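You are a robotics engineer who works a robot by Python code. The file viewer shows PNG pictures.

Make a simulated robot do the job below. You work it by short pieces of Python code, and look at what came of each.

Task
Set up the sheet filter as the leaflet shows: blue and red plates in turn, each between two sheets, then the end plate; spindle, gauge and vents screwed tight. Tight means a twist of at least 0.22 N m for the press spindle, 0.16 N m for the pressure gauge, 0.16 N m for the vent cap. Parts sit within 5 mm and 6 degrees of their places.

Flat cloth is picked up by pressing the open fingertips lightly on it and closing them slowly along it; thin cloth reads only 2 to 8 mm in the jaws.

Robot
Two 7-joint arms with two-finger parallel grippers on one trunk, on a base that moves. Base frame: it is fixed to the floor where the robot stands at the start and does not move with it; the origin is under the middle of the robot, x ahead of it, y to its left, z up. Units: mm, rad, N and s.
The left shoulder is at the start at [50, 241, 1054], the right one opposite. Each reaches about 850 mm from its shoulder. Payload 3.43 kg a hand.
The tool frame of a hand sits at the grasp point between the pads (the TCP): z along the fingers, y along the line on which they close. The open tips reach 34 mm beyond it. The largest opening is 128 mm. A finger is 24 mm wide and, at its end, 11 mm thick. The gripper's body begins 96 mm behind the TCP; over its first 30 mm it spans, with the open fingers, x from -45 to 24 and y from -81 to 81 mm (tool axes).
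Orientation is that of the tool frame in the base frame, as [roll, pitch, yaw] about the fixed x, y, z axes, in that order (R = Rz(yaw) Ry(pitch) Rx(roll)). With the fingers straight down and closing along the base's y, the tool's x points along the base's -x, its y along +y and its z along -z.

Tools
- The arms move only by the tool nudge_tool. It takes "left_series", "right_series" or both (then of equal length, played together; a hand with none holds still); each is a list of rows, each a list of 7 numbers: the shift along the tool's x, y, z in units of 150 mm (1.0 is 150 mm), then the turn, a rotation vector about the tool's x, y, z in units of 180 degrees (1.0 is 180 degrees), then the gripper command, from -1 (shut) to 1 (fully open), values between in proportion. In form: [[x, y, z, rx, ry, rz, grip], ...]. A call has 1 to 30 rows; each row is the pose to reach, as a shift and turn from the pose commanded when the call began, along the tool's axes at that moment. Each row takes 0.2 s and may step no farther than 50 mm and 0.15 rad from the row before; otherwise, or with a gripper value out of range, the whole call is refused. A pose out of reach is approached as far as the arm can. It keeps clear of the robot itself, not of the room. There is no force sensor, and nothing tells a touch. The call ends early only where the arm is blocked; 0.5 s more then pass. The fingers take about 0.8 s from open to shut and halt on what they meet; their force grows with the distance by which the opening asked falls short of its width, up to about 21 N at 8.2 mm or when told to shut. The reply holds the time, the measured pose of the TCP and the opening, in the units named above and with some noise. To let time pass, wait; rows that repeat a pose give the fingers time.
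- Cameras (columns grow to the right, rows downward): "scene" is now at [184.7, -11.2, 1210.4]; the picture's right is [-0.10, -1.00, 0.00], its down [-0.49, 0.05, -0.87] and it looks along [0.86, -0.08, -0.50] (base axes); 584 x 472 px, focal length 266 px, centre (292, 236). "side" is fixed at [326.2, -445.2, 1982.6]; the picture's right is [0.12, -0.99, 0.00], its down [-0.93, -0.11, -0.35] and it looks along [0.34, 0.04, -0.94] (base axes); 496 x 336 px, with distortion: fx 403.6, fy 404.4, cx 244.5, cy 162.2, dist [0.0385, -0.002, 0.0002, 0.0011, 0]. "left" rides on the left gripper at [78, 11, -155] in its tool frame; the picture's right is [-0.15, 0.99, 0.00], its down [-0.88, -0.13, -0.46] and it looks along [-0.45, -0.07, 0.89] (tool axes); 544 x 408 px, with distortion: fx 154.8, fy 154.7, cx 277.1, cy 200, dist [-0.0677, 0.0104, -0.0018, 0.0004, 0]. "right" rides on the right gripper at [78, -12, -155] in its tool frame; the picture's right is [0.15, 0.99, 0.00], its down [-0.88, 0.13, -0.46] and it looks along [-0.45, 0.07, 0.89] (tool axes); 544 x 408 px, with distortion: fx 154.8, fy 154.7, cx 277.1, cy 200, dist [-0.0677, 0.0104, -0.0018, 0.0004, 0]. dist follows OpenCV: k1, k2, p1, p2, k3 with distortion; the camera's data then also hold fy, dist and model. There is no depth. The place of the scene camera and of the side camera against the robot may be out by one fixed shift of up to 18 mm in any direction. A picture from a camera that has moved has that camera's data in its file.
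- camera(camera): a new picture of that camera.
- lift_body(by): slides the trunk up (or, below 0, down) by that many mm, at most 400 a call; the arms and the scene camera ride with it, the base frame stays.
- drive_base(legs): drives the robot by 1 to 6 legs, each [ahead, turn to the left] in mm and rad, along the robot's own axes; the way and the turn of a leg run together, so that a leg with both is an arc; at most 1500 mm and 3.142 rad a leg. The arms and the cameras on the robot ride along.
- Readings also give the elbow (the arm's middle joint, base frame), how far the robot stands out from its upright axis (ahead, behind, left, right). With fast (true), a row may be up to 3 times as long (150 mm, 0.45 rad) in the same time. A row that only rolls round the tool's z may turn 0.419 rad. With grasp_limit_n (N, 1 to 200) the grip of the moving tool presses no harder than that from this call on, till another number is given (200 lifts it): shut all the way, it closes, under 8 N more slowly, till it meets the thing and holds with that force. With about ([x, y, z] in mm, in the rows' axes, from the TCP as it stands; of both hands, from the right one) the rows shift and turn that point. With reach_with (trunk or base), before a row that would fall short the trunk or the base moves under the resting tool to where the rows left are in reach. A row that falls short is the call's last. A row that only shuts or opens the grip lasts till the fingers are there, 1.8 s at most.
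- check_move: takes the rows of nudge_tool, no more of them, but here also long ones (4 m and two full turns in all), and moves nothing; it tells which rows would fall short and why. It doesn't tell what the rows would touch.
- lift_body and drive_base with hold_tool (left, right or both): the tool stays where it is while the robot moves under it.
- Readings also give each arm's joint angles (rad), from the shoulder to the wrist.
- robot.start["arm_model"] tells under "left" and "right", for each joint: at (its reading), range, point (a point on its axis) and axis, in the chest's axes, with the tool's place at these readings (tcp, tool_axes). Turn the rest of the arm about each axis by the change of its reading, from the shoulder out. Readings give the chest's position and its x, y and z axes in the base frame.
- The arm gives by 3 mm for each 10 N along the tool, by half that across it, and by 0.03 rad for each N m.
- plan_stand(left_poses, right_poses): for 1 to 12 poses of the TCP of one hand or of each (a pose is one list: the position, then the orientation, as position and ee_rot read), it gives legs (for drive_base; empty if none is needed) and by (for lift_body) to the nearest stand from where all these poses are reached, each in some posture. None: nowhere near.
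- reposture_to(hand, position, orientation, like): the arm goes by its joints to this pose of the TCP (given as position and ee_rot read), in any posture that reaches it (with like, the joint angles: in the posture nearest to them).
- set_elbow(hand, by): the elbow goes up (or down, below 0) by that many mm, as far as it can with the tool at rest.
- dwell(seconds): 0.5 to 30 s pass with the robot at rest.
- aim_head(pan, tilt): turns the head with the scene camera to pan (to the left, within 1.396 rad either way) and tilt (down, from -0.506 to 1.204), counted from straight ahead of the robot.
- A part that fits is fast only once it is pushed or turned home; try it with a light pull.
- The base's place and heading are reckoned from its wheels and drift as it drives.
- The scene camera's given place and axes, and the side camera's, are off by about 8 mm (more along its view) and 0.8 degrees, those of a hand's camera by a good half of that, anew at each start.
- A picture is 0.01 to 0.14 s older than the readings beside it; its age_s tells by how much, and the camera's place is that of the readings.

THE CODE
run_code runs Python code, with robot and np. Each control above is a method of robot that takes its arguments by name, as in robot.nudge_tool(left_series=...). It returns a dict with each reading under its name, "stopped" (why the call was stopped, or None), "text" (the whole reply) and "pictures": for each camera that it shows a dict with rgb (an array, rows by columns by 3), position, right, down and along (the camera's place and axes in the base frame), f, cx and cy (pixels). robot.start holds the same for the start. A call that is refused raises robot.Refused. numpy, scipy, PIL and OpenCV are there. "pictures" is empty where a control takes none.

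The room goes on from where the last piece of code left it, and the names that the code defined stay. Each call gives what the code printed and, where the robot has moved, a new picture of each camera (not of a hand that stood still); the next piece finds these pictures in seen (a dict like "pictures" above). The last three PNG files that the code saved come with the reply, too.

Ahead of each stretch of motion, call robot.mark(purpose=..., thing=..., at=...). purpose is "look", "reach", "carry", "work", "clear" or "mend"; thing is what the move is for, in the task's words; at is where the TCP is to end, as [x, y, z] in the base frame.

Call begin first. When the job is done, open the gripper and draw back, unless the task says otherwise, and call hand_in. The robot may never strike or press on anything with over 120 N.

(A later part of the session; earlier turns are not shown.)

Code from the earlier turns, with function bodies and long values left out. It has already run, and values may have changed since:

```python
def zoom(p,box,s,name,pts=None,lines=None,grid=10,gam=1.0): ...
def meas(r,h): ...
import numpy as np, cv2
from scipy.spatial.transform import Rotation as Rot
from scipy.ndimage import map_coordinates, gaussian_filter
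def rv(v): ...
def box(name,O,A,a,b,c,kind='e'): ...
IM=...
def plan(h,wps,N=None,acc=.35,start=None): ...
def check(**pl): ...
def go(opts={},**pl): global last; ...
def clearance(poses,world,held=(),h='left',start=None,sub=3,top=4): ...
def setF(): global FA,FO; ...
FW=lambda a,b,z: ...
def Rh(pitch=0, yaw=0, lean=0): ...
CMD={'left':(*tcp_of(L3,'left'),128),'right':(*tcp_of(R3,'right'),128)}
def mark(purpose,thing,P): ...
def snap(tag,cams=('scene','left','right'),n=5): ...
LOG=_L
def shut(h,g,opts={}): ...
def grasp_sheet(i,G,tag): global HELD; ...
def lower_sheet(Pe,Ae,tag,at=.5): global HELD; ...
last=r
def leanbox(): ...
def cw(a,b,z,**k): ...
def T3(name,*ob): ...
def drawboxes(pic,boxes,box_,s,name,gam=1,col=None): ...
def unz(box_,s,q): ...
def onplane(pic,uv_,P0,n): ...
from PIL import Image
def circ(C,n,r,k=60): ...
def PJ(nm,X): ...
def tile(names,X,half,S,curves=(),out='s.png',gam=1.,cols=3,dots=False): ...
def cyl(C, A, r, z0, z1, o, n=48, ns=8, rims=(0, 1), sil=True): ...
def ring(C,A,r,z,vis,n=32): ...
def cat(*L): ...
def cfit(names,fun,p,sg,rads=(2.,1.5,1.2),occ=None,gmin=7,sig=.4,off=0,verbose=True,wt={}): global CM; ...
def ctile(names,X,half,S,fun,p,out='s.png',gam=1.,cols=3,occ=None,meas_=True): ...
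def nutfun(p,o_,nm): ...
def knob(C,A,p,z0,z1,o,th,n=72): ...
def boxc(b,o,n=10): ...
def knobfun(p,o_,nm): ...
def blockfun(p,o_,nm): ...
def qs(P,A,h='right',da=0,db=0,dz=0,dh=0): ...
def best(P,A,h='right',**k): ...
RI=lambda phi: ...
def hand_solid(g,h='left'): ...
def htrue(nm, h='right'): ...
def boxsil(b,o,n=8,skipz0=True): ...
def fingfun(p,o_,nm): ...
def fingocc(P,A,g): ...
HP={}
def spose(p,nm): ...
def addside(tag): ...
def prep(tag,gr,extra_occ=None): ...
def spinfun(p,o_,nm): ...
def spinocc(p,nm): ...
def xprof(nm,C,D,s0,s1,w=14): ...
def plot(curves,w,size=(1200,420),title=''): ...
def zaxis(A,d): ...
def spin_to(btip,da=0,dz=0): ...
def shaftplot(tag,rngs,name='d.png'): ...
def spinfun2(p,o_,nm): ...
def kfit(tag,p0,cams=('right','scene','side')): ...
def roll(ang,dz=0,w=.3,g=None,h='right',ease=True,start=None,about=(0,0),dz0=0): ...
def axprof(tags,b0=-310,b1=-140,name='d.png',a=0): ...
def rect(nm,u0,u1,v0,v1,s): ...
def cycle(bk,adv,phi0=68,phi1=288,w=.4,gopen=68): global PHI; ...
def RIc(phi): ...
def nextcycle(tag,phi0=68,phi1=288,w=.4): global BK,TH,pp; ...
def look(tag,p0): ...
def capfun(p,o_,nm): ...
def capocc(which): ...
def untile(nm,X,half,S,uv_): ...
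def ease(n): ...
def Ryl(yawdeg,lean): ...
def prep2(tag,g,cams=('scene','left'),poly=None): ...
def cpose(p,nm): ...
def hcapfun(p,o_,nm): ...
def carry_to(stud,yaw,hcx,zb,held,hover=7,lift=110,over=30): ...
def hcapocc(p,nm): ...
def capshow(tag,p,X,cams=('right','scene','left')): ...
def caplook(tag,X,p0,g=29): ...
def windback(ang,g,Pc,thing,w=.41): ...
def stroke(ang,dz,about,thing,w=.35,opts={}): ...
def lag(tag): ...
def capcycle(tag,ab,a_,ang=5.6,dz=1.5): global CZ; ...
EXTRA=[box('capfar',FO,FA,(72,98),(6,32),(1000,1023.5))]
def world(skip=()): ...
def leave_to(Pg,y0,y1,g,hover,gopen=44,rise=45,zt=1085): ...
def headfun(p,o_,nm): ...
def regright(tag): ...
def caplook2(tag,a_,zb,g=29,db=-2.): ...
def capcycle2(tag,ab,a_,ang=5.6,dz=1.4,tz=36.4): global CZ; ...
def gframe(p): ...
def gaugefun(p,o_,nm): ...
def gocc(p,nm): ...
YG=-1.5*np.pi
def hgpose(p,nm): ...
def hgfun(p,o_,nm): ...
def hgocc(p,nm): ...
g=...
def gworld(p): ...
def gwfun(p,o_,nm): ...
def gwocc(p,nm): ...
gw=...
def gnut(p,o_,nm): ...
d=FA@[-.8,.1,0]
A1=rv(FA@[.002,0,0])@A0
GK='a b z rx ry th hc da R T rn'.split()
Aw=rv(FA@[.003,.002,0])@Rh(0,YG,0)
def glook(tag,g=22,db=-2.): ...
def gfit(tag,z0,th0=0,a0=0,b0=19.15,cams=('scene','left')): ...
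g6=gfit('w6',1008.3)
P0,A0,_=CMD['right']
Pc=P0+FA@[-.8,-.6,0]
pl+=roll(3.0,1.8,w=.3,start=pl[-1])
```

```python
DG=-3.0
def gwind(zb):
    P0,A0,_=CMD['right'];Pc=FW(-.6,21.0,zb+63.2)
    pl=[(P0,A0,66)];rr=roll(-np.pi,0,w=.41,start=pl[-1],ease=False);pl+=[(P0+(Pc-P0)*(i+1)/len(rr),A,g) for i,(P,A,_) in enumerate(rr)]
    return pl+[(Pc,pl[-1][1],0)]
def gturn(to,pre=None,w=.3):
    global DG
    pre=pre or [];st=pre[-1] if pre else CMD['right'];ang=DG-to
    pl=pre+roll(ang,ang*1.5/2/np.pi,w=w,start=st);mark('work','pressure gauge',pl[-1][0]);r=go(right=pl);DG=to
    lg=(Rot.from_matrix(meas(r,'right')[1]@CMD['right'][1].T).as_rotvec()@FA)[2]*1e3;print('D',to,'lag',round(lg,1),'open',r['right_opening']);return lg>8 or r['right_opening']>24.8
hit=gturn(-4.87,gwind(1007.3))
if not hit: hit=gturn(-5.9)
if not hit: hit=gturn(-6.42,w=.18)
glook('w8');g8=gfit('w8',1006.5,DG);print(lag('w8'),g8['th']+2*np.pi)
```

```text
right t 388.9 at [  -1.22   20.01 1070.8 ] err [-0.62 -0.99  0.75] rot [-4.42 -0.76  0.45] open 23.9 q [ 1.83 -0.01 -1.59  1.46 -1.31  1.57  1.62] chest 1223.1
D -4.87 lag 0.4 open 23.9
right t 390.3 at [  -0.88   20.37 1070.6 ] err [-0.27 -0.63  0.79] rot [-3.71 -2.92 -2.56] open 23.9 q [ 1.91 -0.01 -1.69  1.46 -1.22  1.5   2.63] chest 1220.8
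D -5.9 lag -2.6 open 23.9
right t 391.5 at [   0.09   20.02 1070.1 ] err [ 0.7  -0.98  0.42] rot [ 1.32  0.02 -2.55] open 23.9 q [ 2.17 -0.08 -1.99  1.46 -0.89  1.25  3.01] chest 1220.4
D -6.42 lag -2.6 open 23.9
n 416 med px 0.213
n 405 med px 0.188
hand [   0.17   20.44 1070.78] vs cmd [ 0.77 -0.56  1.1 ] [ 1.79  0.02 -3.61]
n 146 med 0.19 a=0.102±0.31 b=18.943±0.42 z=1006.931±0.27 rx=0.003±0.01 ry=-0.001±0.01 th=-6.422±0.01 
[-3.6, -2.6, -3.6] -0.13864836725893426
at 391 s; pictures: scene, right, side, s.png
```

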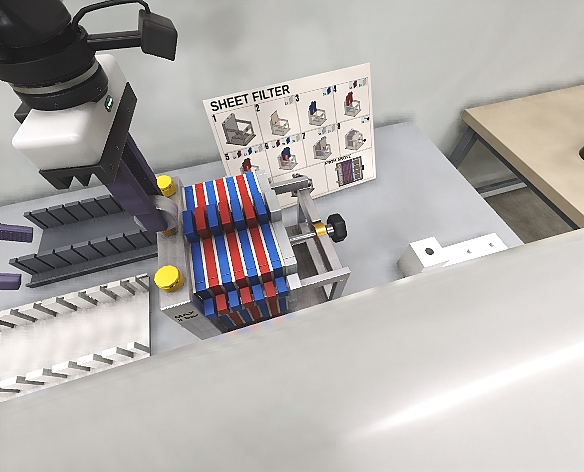

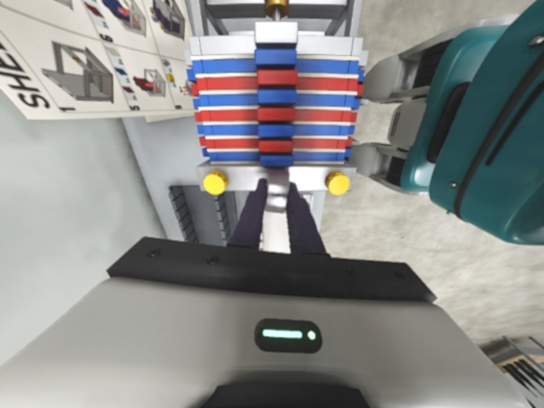

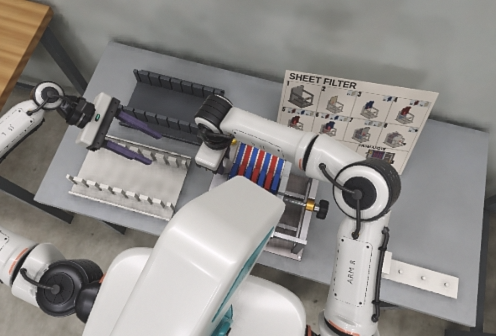

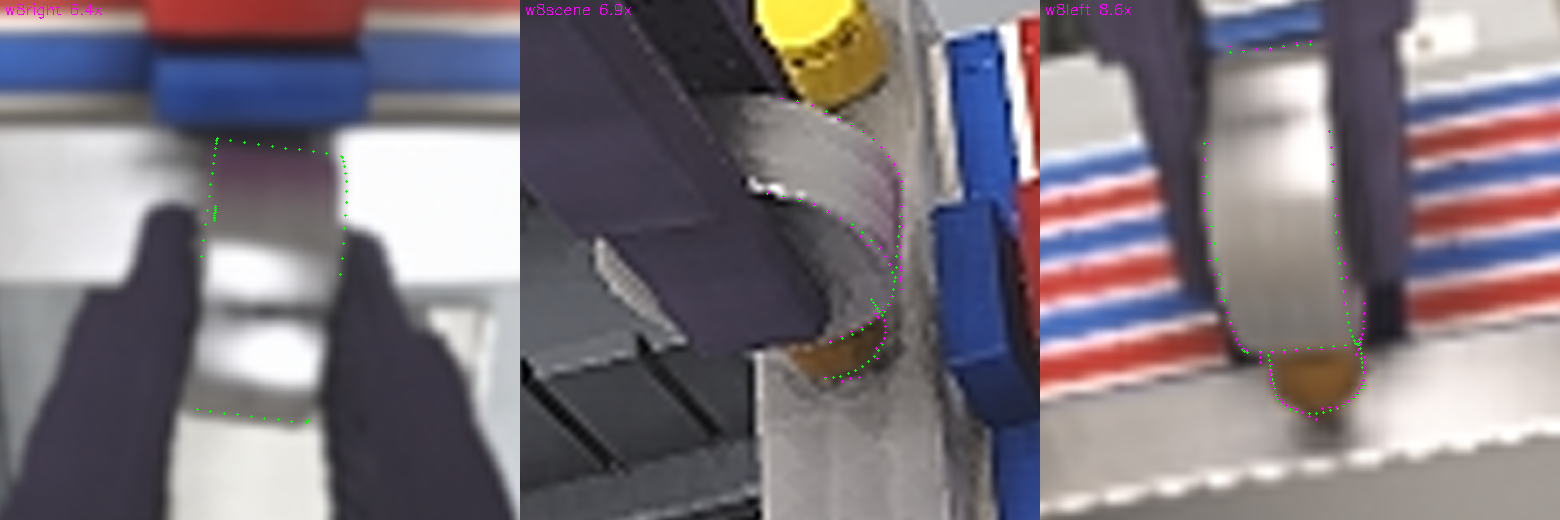

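```python
o=snap('w9',('scene','left','right','side'),10);prep2('w9',22)
tile(['w5scene','w6scene','w7scene','w9scene','w5left','w9left'],FW(0,19,1040),42,500,[],out='s.png',gam=.75)
for c,r in LOG[-6:]: print(r['time'],r['right_opening'],r['right_joint angles'][6])
zoom(o['side'],(200,140,270,195),12,'r.png',grid=0)
```

```text
n 416 med px 0.209
n 401 med px 0.189
hand [   0.17   20.44 1070.78] vs cmd [ 0.77 -0.56  1.1 ] [ 1.79  0.02 -3.61]
377.3 23.5 3.002
380.6 66.1 -0.093
384.3 23.8 2.868
388.9 23.9 1.625
390.3 23.9 2.628
391.5 23.9 3.007
at 391 s; pictures: s.png, r.png
```

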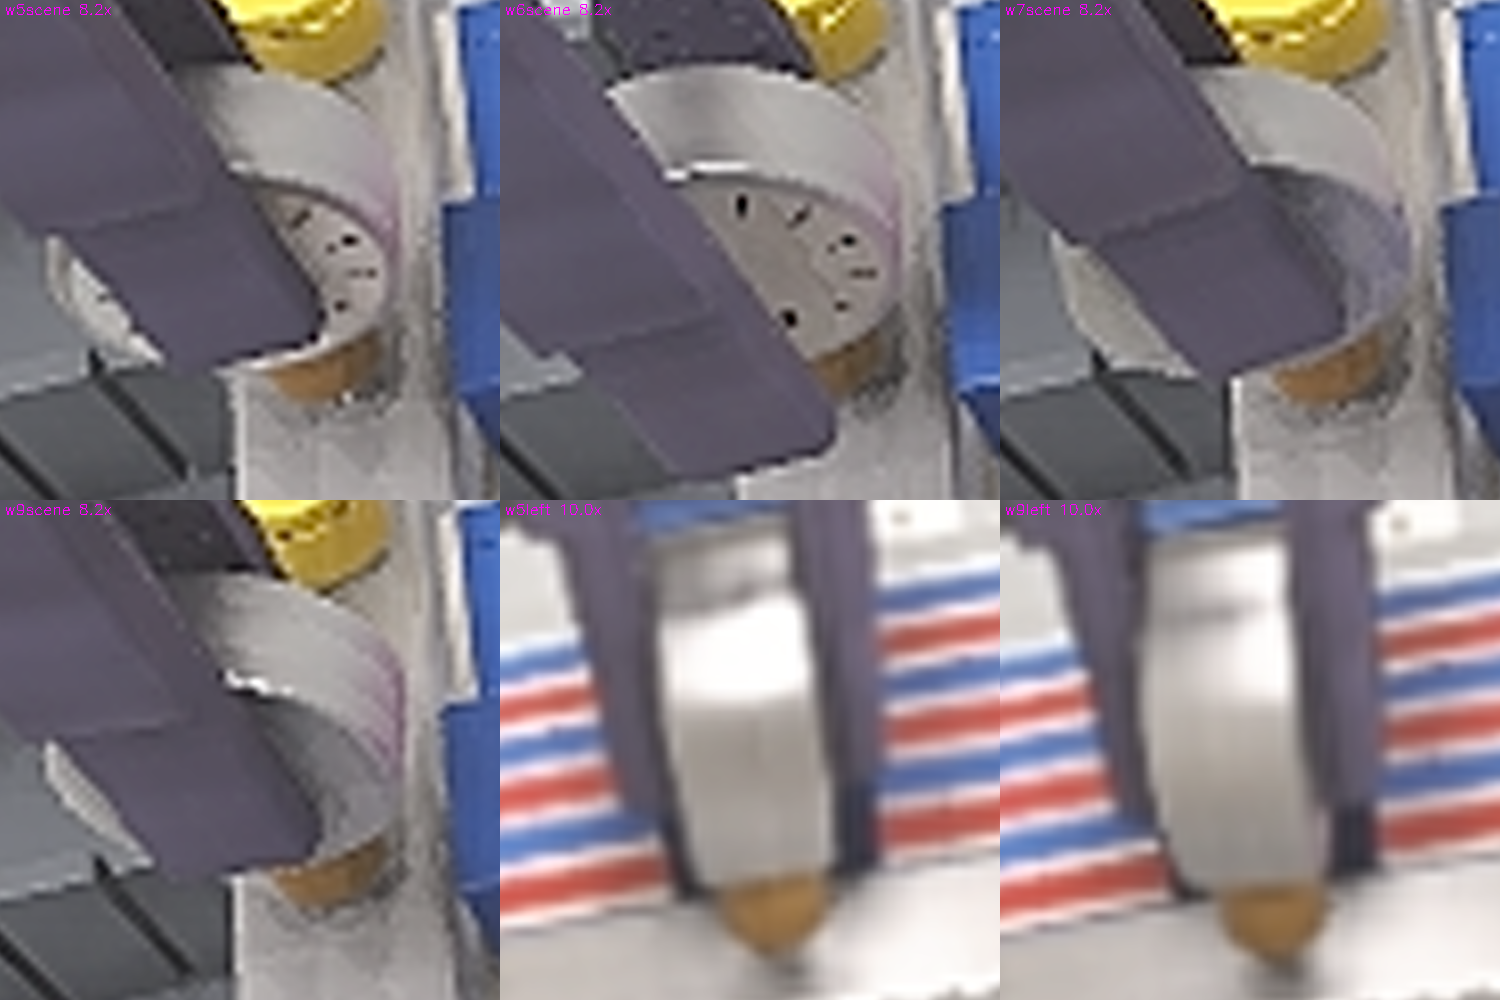

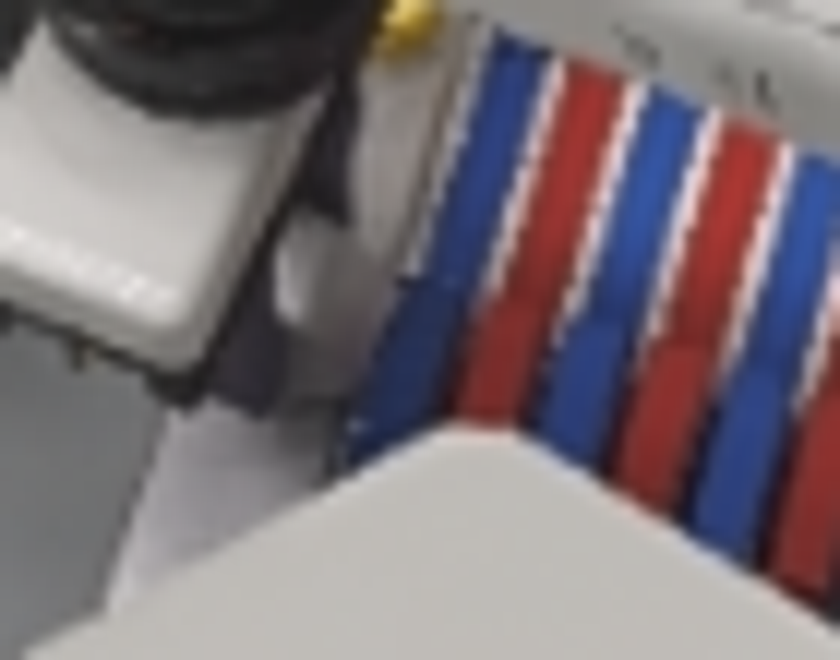

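```python
mark('work','pressure gauge',CMD['right'][0])
shut('right',68)
P0,A0,_=CMD['right'];Pc=FW(-.6,21.0,1070.0);rr=roll(-np.pi,0,w=.41,ease=False)
go(right=[(P0+(Pc-P0)*(i+1)/len(rr),A,g) for i,(P,A,_) in enumerate(rr)])
glook('x1',68);gx=gfit('x1',1007,-3.28);print(gx['th'],(gworld(gx)[0]-HP['x1'][0])@HP['x1'][1])
```

```text
right t 392.4 at [   0.48   17.05 1069.3 ] err [ 1.08 -3.96 -0.38] rot [-0.66  0.3  -2.55] open 68.2 q [ 2.17 -0.08 -1.99  1.46 -0.89  1.25  3.01] chest 1220.5
right t 394.5 at [  -0.83   19.47 1069.7 ] err [-0.23 -1.53 -0.3 ] rot [-5.19 -3.32  3.85] open 23.4 q [ 1.87 -0.01 -1.64  1.46 -1.27  1.54  0.02] chest 1220.8
n 396 med px 0.214
n 380 med px 0.186
hand [   0.5    18.9  1070.12] vs cmd [ 1.1  -2.1   0.12] [-5.7  -5.15  1.9 ]
n 159 med 0.2 a=-0.142±0.32 b=18.911±0.47 z=1007.782±0.30 rx=0.000±0.01 ry=-0.006±0.01 th=-3.270±0.01 
-3.2700597450785165 [ 0.06 -0.85 62.33]
at 394 s; pictures: scene, right, side, s.png
```

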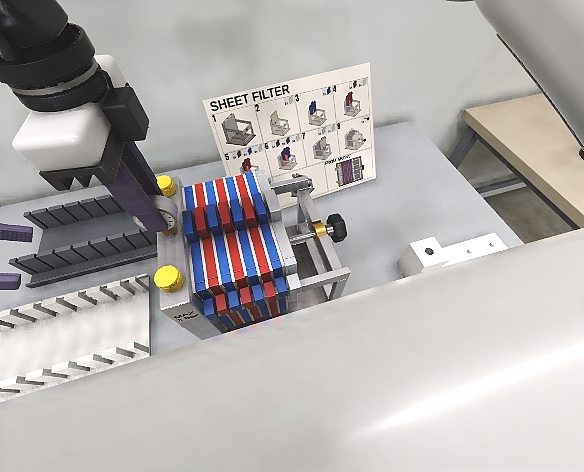

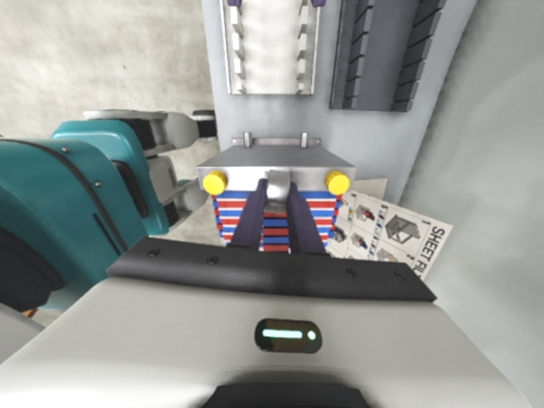

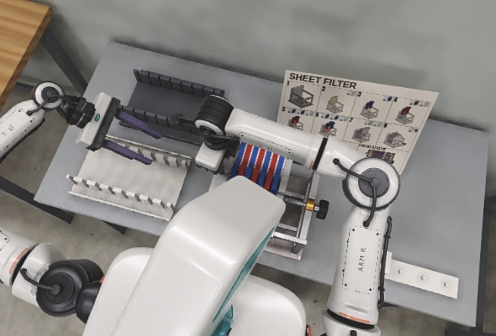

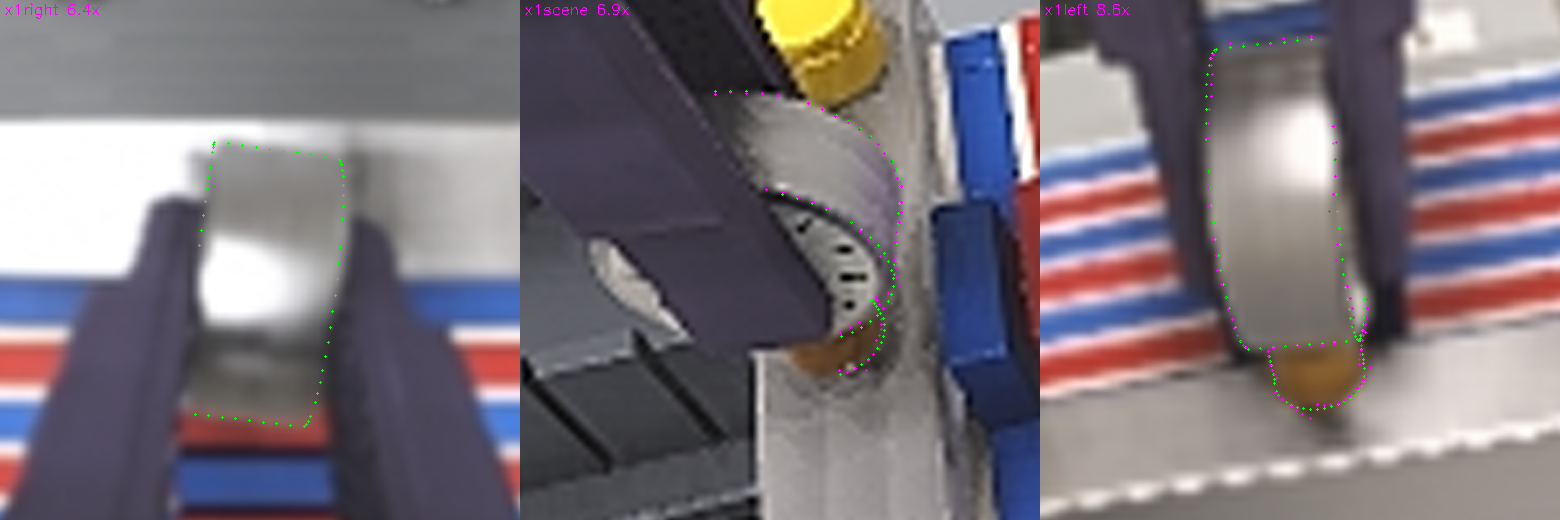

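```python
print('global g used in those wind-backs:',g)
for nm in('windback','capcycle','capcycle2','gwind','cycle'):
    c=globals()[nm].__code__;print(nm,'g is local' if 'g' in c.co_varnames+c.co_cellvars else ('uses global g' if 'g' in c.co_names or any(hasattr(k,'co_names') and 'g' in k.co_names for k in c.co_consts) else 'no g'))
del capcycle,capcycle2,gwind
def backrows(ang,Pc,gopen,start=None):
    P0,A0,_=start or CMD['right'];rr=roll(-ang,0,w=.41,start=(P0,A0,gopen),ease=False);n=len(rr)
    return [(P0,A0,gopen)]+[(P0+(Pc-P0)*(i+1)/n,x[1],gopen) for i,x in enumerate(rr)]
print([x[2] for x in backrows(5.6,CMD['right'][0],42)])
```

```text
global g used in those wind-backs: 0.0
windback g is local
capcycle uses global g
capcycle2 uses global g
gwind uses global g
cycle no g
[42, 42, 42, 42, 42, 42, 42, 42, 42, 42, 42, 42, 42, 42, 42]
at 394 s; pictures: none, as the robot has not moved
```

```python
DG=-0.137
pl=roll(2.85,1.2,w=.35);mark('mend','pressure gauge',pl[-1][0]);go(right=pl);DG-=2.85
glook('x2');gx=gfit('x2',1007.3,DG)
EXTRA.append(box('gaugeon',FO,FA@rv([0,0,0]),(-14,14),(-7,45),(1000,1073)))
def yawof(A,near):
    y=np.arctan2(-(A[:,1]@FA)[0],(A[:,1]@FA)[1]);return y+2*np.pi*np.round((near-y)/2/np.pi)
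Y0=yawof(CMD['right'][1],-4.56);print(Y0)
def hop(Pt,y0,y1,g0,g1,ztop=1122):
    P0,A0,_=CMD['right'];Y=lambda f:Rh(0,y0+(y1-y0)*f,0)
    wps=[dict(P=P0+[0,0,8],A=A0,v=30),dict(P=np.r_[P0[:2],ztop+10],A=Y(.25),r=22),dict(P=np.r_[Pt[:2],ztop+10],A=Y(.7),r=35),dict(P=Pt+[0,0,30],A=Y(.93),g=g1),dict(P=Pt,A=Y(1),v=18,g=g1)]
    return plan('right',wps,start=(P0,A0,g0))
PF=FW(85.6,20.8,1005.2+36.4)
plH=hop(PF,Y0,Y0+1.5,68,44)
print(len(plH),clearance(plH,world(),h='right',top=6,start=(CMD['right'][0],CMD['right'][1],68)));print(check(right=plH))
```

```text
right t 396.8 at [   0.21   19.33 1068.1 ] err [ 0.81 -1.67 -0.7 ] rot [-0.94 -2.28 -3.15] open 23.3 q [ 2.12 -0.06 -1.93  1.46 -0.96  1.29  2.76] chest 1220.8
n 413 med px 0.227
n 399 med px 0.2
hand [  -1.04   20.45 1068.04] vs cmd [-0.44 -0.56 -0.76] [-3.1   0.09 -5.69]
n 149 med 0.19 a=0.406±0.33 b=19.104±0.47 z=1007.321±0.27 rx=-0.004±0.01 ry=-0.007±0.01 th=-2.977±0.01 
-4.557608543002938
15 [(('tip', 'capfar'), 6.3, 14), (('tip', 'head'), 7.5, 14), (('tip', 'gaugeon'), 13.3, 3), (('tip', 'stud'), 13.7, 14), (('finger', 'gaugeon'), 17.2, 0), (('tip', 'pack'), 21.6, 14)]
every row is in reach
at 397 s; pictures: scene, right, side, s.png
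```

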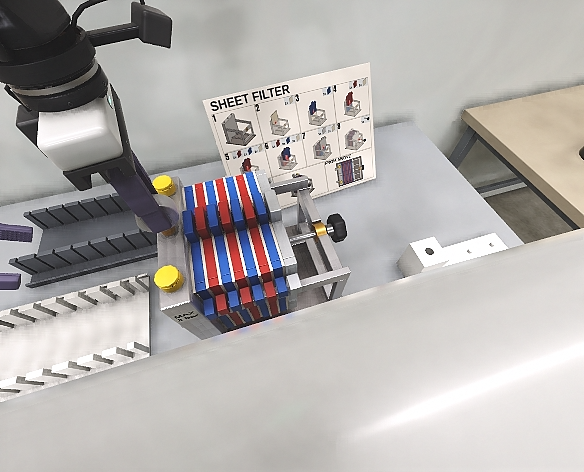

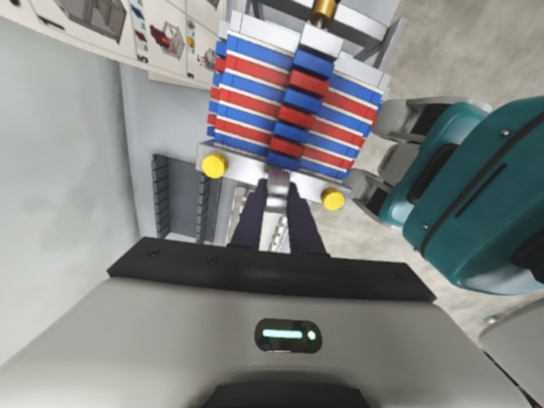

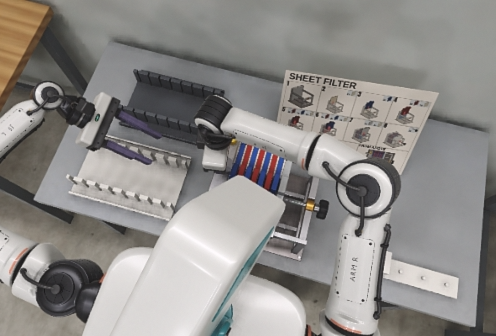

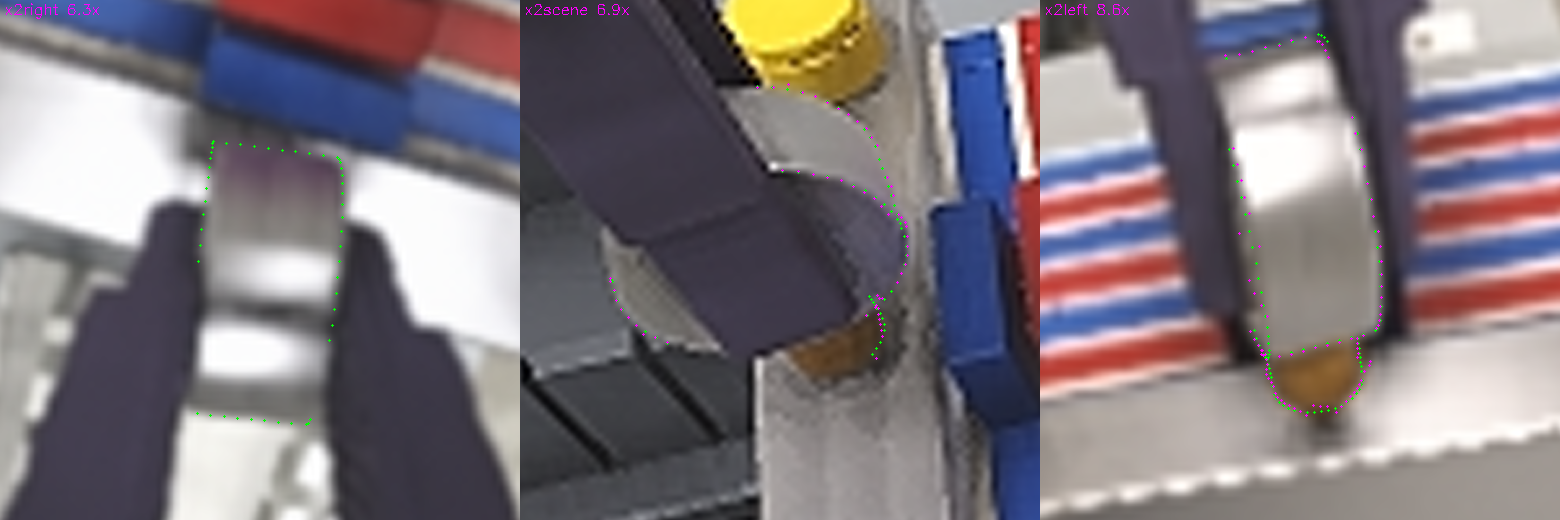

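```python
mark('mend','vent cap',PF)
go(right=[(CMD['right'][0],CMD['right'][1],68)]+plH)
rest=0.85-(Y0+1.5)
go(right=roll(-rest,0,w=.41,ease=False))
assert last['right_opening']>40
def capz(tag,a_,zb,g=29):
    o=snap(tag,('scene','left','right'),6);prep2(tag,g);oc=fingocc(*HP[tag],g)+[EXTRA[-1]]
    q=cfit([tag+'scene',tag+'left'],capfun,dict(a=a_-.15,b=19.15,z=zb+18.15,rx=0,ry=0,R=14.6,H=18.15),dict(z=3),occ=oc,rads=(2,1.5,1.2))
    ctile([tag+'right',tag+'scene',tag+'left'],FW(a_,19,1012),35,450,capfun,q,cols=3,occ=oc)
    t_=(FW(q['a'],q['b'],q['z']-18.15)-HP[tag][0])@HP[tag][1]
    print(tag,'bottom',round(q['z']-18.15,2),'in tool',t_,'lag',lag(tag)[:2]);return q['z']-18.15
CZ=capz('x3',85,1005.2,44)
stroke(5.6,1.6,(0,0),'vent cap',w=.41)
CZ=capz('x4',85,CZ-1.3)
```

```text
right t 400.8 at [  85.25   19.22 1042.  ] err [-0.35 -1.58  0.4 ] rot [-5.49 -1.48  4.85] open 43.8 q [ 1.84 -0.11 -1.8   1.08 -1.21  1.48  1.06] chest 1220.8
right t 403.2 at [  85.48   19.66 1042.1 ] err [-0.12 -1.14  0.5 ] rot [-2.55  0.12  3.43] open 43.8 q [ 1.71 -0.09 -1.59  1.09 -1.44  1.61 -2.81] chest 1224.0
n 409 med px 0.234
n 382 med px 0.2
hand [  84.78   18.89 1040.69] vs cmd [-0.82 -1.91 -0.91] [-1.53  2.52  1.83]
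n 70 med 0.19 z=1023.397±0.28 
x3 bottom 1005.25 in tool [-0.34  0.09 35.44] lag [1.8, 3.4]
right t 407.4 at [  84.45   19.8  1039.7 ] err [-1.15 -1.   -0.3 ] rot [-0.9   2.63 -4.76] open 28.9 q [ 1.94 -0.14 -1.97  1.08 -1.02  1.38  2.71] chest 1220.3
n 372 med px 0.195
n 373 med px 0.181
hand [  83.31   18.92 1039.31] vs cmd [-2.29 -1.88 -0.69] [-2.87  3.31 -4.62]
n 46 med 0.3 z=1022.077±0.37 
x4 bottom 1003.93 in tool [-0.4  -1.64 35.37] lag [-4.6, -4.8]
at 407 s; pictures: scene, right, side, s.png
```

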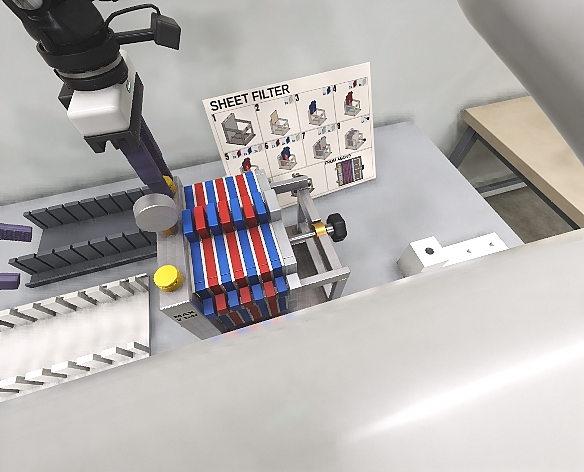

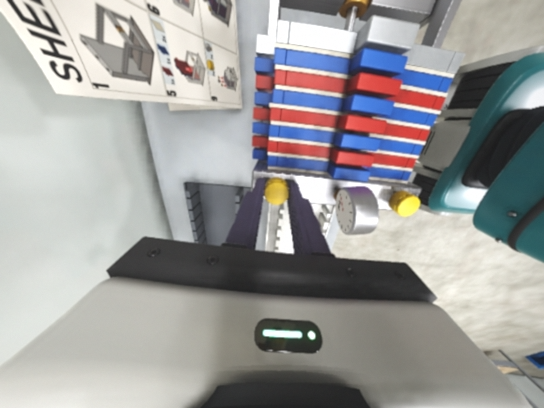

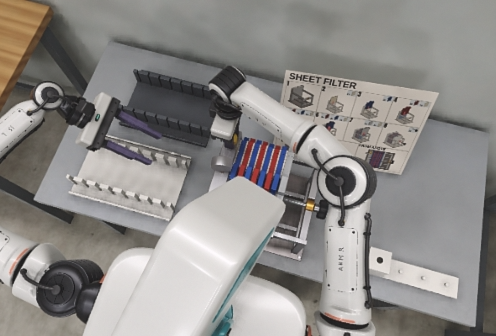

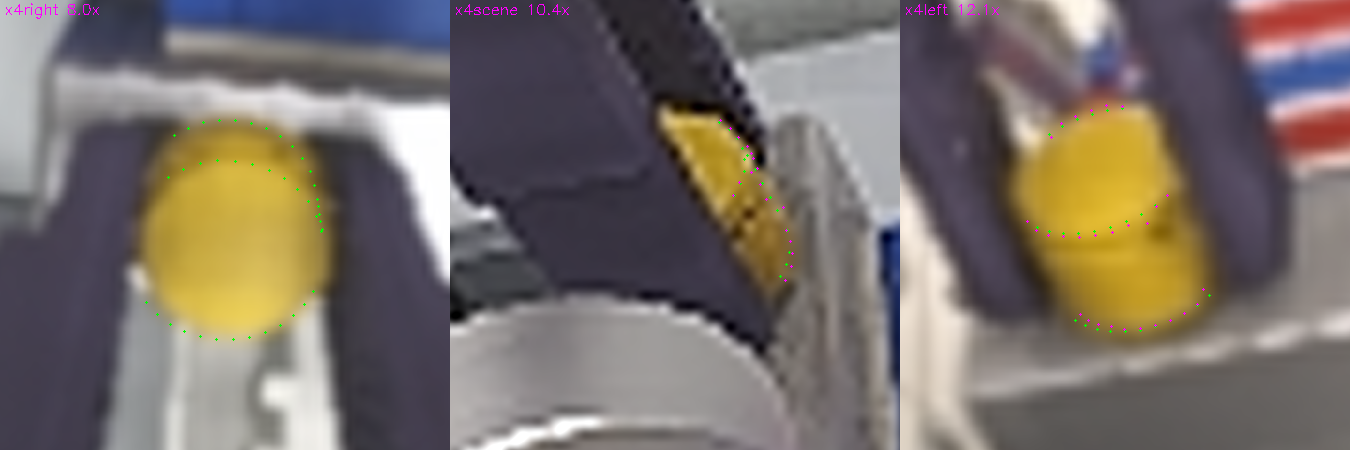

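```python
def capcyc(tag,ab,a_,ang=5.6,purpose='work'):
    global CZ
    Pc=FW(ab[0],ab[1],CZ+37.6)
    mark(purpose,'vent cap',Pc);go(right=backrows(ang,Pc,43));assert last['right_opening']>40
    stroke(ang,1.4,(0,0),'vent cap',w=.41)
    z=capz(tag,a_,CZ-.9);d=CZ-z;print(tag,'sank',round(d,2));CZ=z;return d
for tag in('x5','x6','x7','x8'):
    d=capcyc(tag,(85.8,20.7),85)
    if d<.9: break
```

```text
right t 411.3 at [  85.61   18.26 1041.2 ] err [-0.19 -2.44 -0.33] rot [-1.21  3.17  5.42] open 42.8 q [ 1.71 -0.09 -1.59  1.08 -1.44  1.61 -2.82] chest 1221.5
right t 415.7 at [  84.72   18.12 1040.4 ] err [-1.08 -2.58  0.27] rot [-3.92  2.72 11.24] open 28.8 q [ 1.94 -0.14 -1.96  1.09 -1.03  1.38  2.7 ] chest 1219.4
n 377 med px 0.184
n 372 med px 0.186
hand [  83.31   17.05 1039.52] vs cmd [-2.49 -3.65 -0.61] [-2.81  3.73  8.72]
n 44 med 0.25 z=1021.410±0.39 
x5 bottom 1003.26 in tool [-2.25 -1.61 36.25] lag [8.7, 11.2]
x5 sank 0.67
at 416 s; pictures: scene, side, s.png
```

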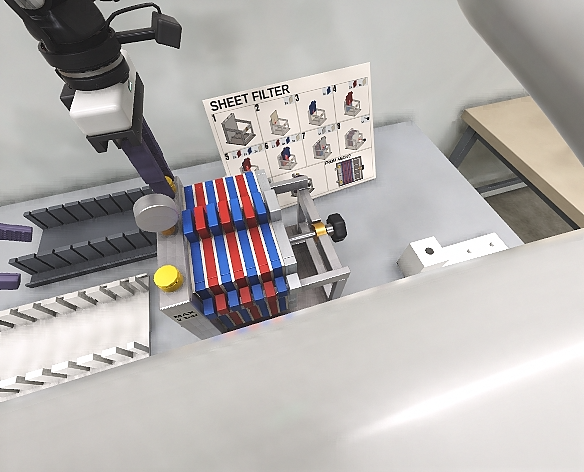

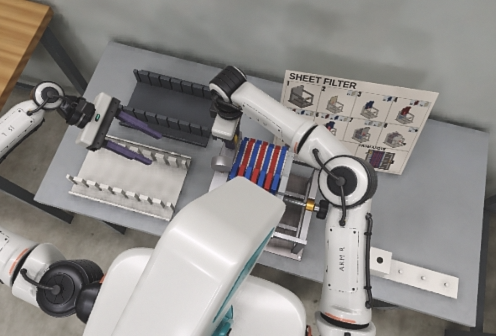

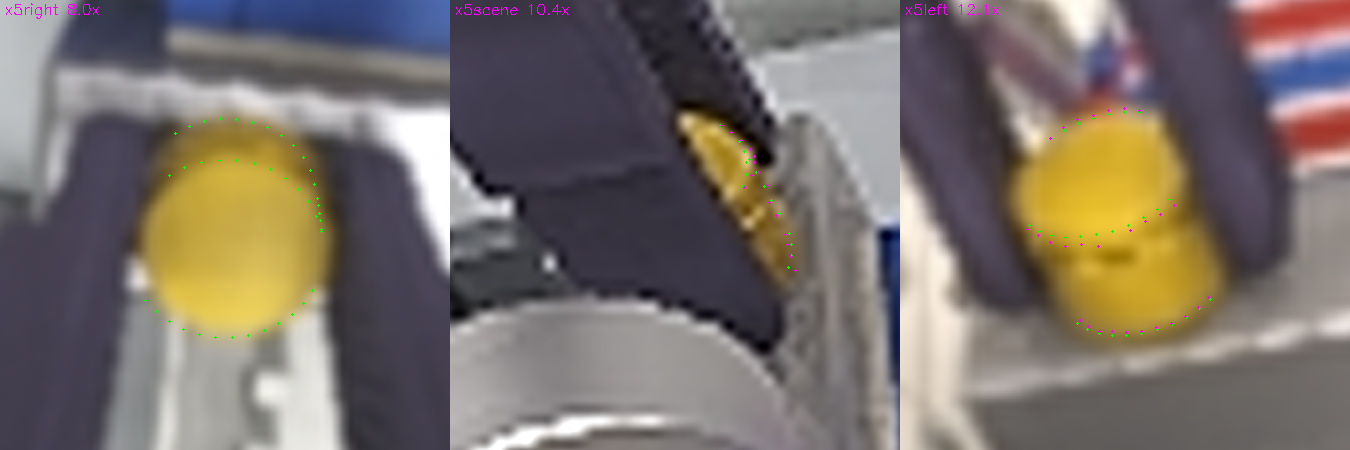

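```python
d=capcyc('x6',(85.8,21.2),85)
def yel(nm): a=IM[nm]['rgb'].astype(float);return np.clip((a[...,0]+a[...,1])/2-a[...,2],0,None)/np.maximum((a[...,0]+a[...,1])/2,30)
def vprof(nms,a_,name='r.png'):
    cs=[];t=np.arange(-22,22,.2)
    for nm in nms:
        y=yel(nm);v=0
        for da in(-4,-2,0,2,4):
            q=PJ(nm,np.array([FW(a_+da,19.15+14.3,1020+x) for x in t]));v=v+map_coordinates(y,[q[:,1],q[:,0]],order=3)/5
        i=np.argmax(v>.4);zb=1020+t[i-1]+.2*(.4-v[i-1])/(v[i]-v[i-1]);print(nm,'lower edge',round(zb,2));cs.append((t,v*250,nm))
    Image.fromarray(plot(cs,22)).save(name)
vprof(['u5left','u7left','u8left','w2left','x4left','x5left','x6left'],85)
```

```text
right t 419.6 at [  85.48   20.27 1040.1 ] err [-0.32 -0.93 -0.76] rot [-1.87  2.42  7.42] open 43.6 q [ 1.71 -0.1  -1.59  1.08 -1.44  1.61 -2.82] chest 1222.0
right t 423.7 at [  84.76   20.35 1039.  ] err [-1.04 -0.85 -0.46] rot [-0.95  1.62 10.24] open 28.8 q [ 1.91 -0.13 -1.93  1.09 -1.08  1.4   2.71] chest 1224.5
n 371 med px 0.203
n 366 med px 0.195
hand [  83.24   19.6  1039.38] vs cmd [-2.56 -1.6  -0.08] [-1.92  3.01  9.73]
n 44 med 0.23 z=1021.497±0.40 
x6 bottom 1003.35 in tool [ 0.33 -1.72 36.03] lag [9.7, 10.2]
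x6 sank -0.09
u5left lower edge 1005.0
u7left lower edge 1003.26
u8left lower edge 1003.33
w2left lower edge 1002.6
x4left lower edge 1002.0
x5left lower edge 1001.35
x6left lower edge 1001.42
at 424 s; pictures: scene, side, s.png, r.png
```

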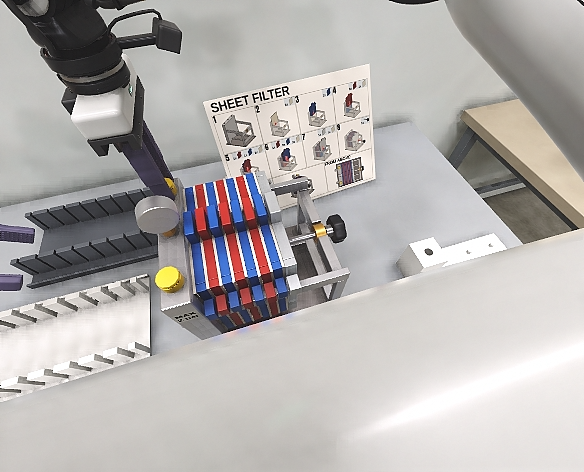

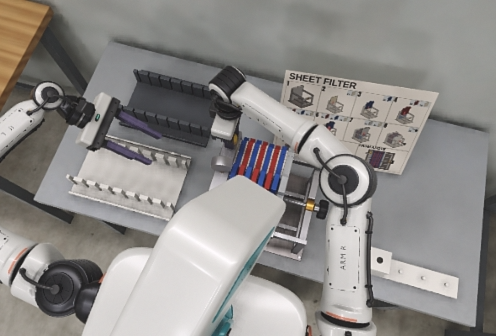

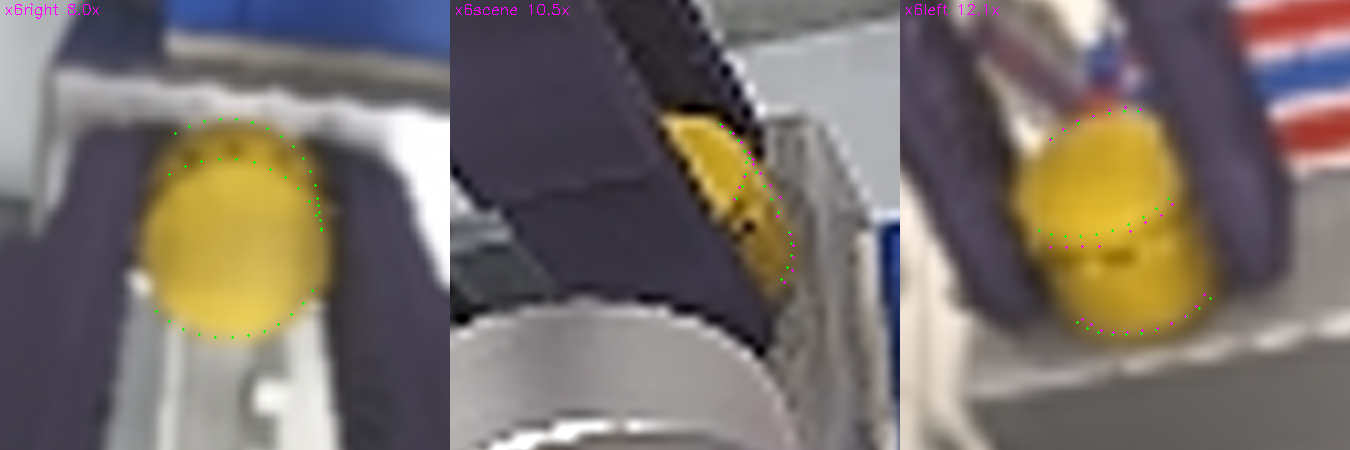

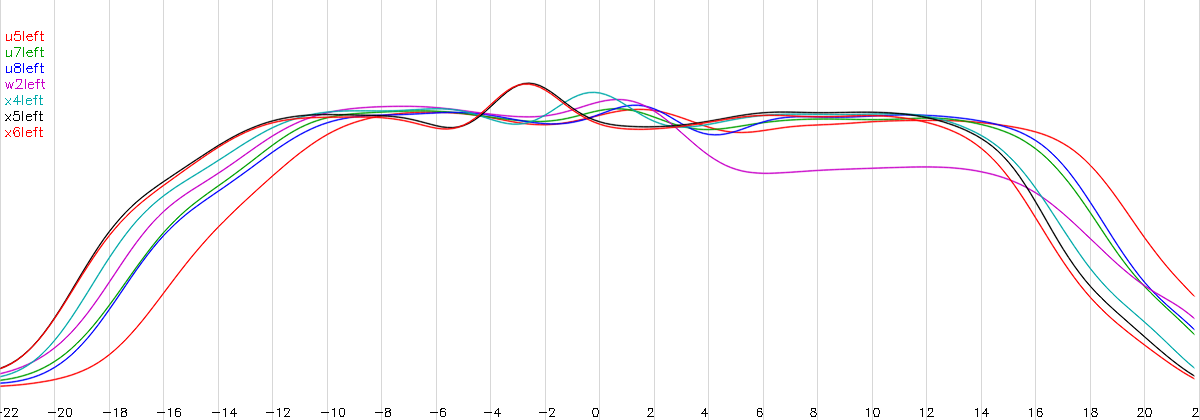

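```python
Y0=yawof(CMD['right'][1],-4.75);PN=FW(-84.2,21.2,1006.4+37)
plH=hop(PN,Y0,Y0+2.0,44,44,ztop=1126)
c=clearance(plH,world(),h='right',top=6,start=(CMD['right'][0],CMD['right'][1],44));print(len(plH),c);t_=check(right=plH);print(t_)
assert 'every row' in t_ and min(x[1] for x in c if x[0][1]=='gaugeon')>8 if any(x[0][1]=='gaugeon' for x in c) else 'every row' in t_
mark('mend','vent cap',PN)
go(right=[(CMD['right'][0],CMD['right'][1],44)]+plH)
go(right=roll(-(1.42-(Y0+2.0)),0,w=.41,ease=False));assert last['right_opening']>40
CZ=capz('y1',-85,1006.4,44)
stroke(5.6,1.5,(0,0),'vent cap',w=.41)
CZ=capz('y2',-85,CZ-1.3)
vprof(['v6left','v8left','y2left'],-85-5)
```

```text
18 [(('tip', 'capnear'), 3.3, 17), (('tip', 'head'), 7.9, 0), (('tip', 'capfar'), 8.0, 0), (('tip', 'stud'), 12.3, 17), (('finger', 'capnear'), 22.6, 17), (('finger', 'capfar'), 23.0, 0)]
every row is in reach
right t 428.3 at [ -85.81   18.58 1042.3 ] err [-1.61 -2.62 -1.1 ] rot [-0.71 -2.46  1.24] open 43.6 q [ 1.91 -0.   -1.68  1.77 -1.26  1.41  1.33] chest 1220.9
right t 431.0 at [ -83.16   19.11 1042.5 ] err [ 1.04 -2.09 -0.9 ] rot [-1.68 -4.39  1.43] open 43.6 q [ 1.66 -0.01 -1.47  1.76 -1.46  1.65 -2.79] chest 1222.2
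n 342 med px 0.194
n 333 med px 0.192
hand [ -84.91   19.22 1041.98] vs cmd [-0.71 -1.98 -1.42] [-2.83 -0.22  2.69]
n 98 med 0.21 z=1024.629±0.27 
y1 bottom 1006.48 in tool [ 0.01  0.25 35.5 ] lag [2.7, 1.4]
right t 435.0 at [ -85.53   19.33 1041.  ] err [-1.33 -1.87 -0.9 ] rot [ 0.41  3.25 -2.76] open 29.4 q [ 2.04 -0.03 -1.8   1.76 -1.13  1.27  2.71] chest 1221.6
n 315 med px 0.185
n 309 med px 0.191
hand [ -86.31   20.03 1041.68] vs cmd [-2.11 -1.17 -0.22] [ 0.1   5.49 -4.13]
n 33 med 0.18 z=1023.030±0.63 
y2 bottom 1004.88 in tool [ 1.45 -0.73 36.8 ] lag [-4.1, -2.8]
v6left lower edge 1005.48
v8left lower edge 1005.36
y2left lower edge 1003.29
at 435 s; pictures: scene, right, side, s.png, r.png
```

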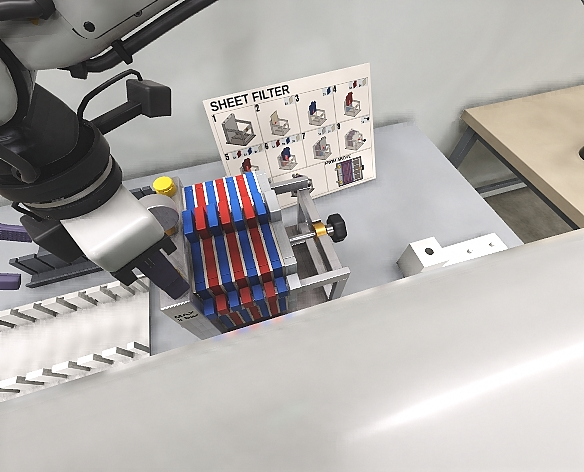

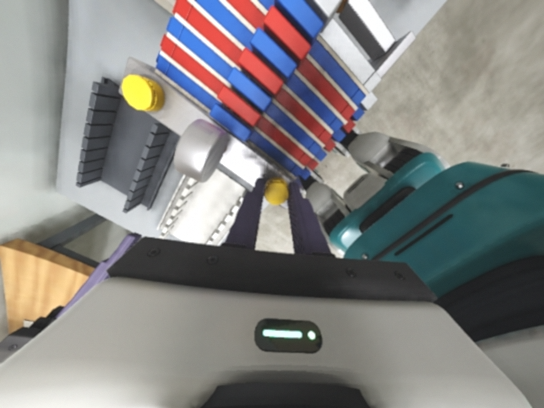

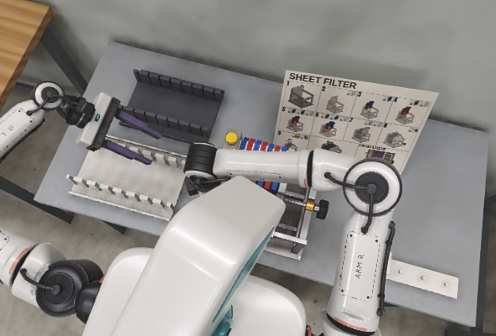

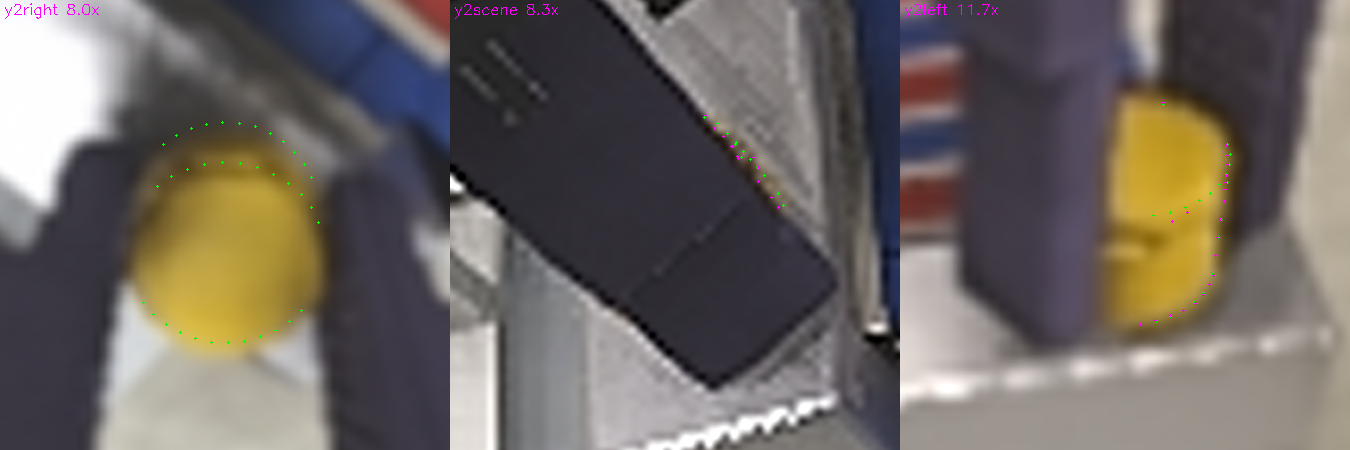

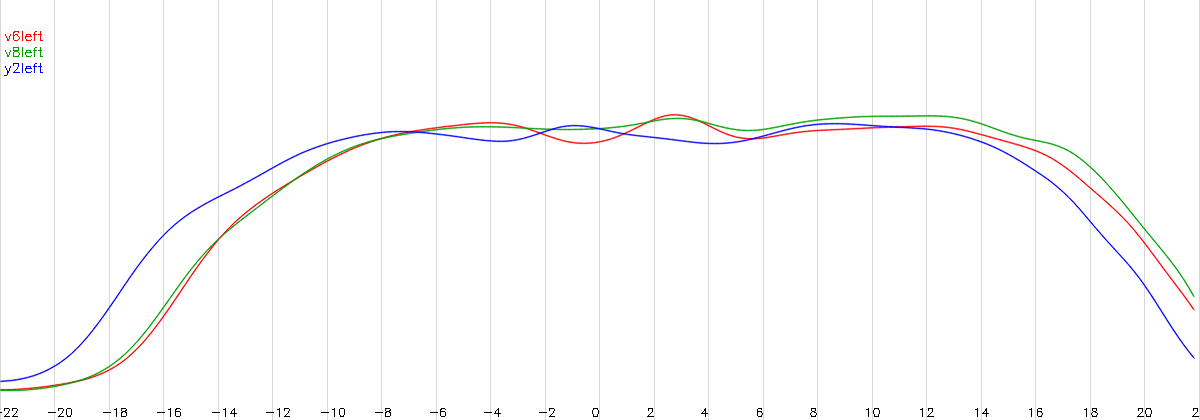

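```python
CZ=1005.1
for tag in('y3','y4'):
    d=capcyc(tag,(-84.4,21.2),-85)
vprof(['v6left','y2left','y3left','y4left'],-90)
```

```text
right t 439.0 at [ -84.92   19.94 1042.1 ] err [-0.52 -1.26 -0.6 ] rot [ 0.6  -2.71  1.42] open 43.2 q [ 1.65 -0.01 -1.46  1.77 -1.47  1.66 -2.78] chest 1222.6
right t 443.3 at [ -85.     18.61 1040.4 ] err [-0.6  -2.59 -0.9 ] rot [-0.3   0.51  1.24] open 29.1 q [ 2.03 -0.03 -1.79  1.77 -1.14  1.28  2.72] chest 1219.4
n 303 med px 0.161
n 300 med px 0.185
hand [ -85.25   19.19 1039.47] vs cmd [-0.85 -2.01 -1.83] [-0.4  -0.14 -2.1 ]
n 22 med 0.2 z=1021.567±0.72 
y3 bottom 1003.42 in tool [ 0.07 -0.07 36.05] lag [-2.1, 1.2]
y3 sank 1.68
right t 447.2 at [ -84.74   18.86 1040.8 ] err [-0.34 -2.34 -0.22] rot [0.53 3.55 5.43] open 43.0 q [ 1.65 -0.01 -1.46  1.76 -1.47  1.66 -2.79] chest 1220.9
right t 451.2 at [ -82.54   18.41 1040.2 ] err [ 1.86 -2.79  0.58] rot [-5.43  3.28  4.23] open 29.2 q [ 2.02 -0.02 -1.78  1.76 -1.15  1.29  2.71] chest 1221.5
n 312 med px 0.194
n 307 med px 0.186
hand [ -85.59   17.08 1039.54] vs cmd [-1.19 -4.12 -0.07] [-6.38  2.55  2.57]
n 26 med 0.24 z=1019.992±0.61 
y4 bottom 1001.84 in tool [-1.71 -1.64 37.69] lag [2.6, 4.2]
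y4 sank 1.57
v6left lower edge 1005.48
y2left lower edge 1003.29
y3left lower edge 1002.13
y4left lower edge 1001.92
at 451 s; pictures: scene, side, s.png, r.png
```

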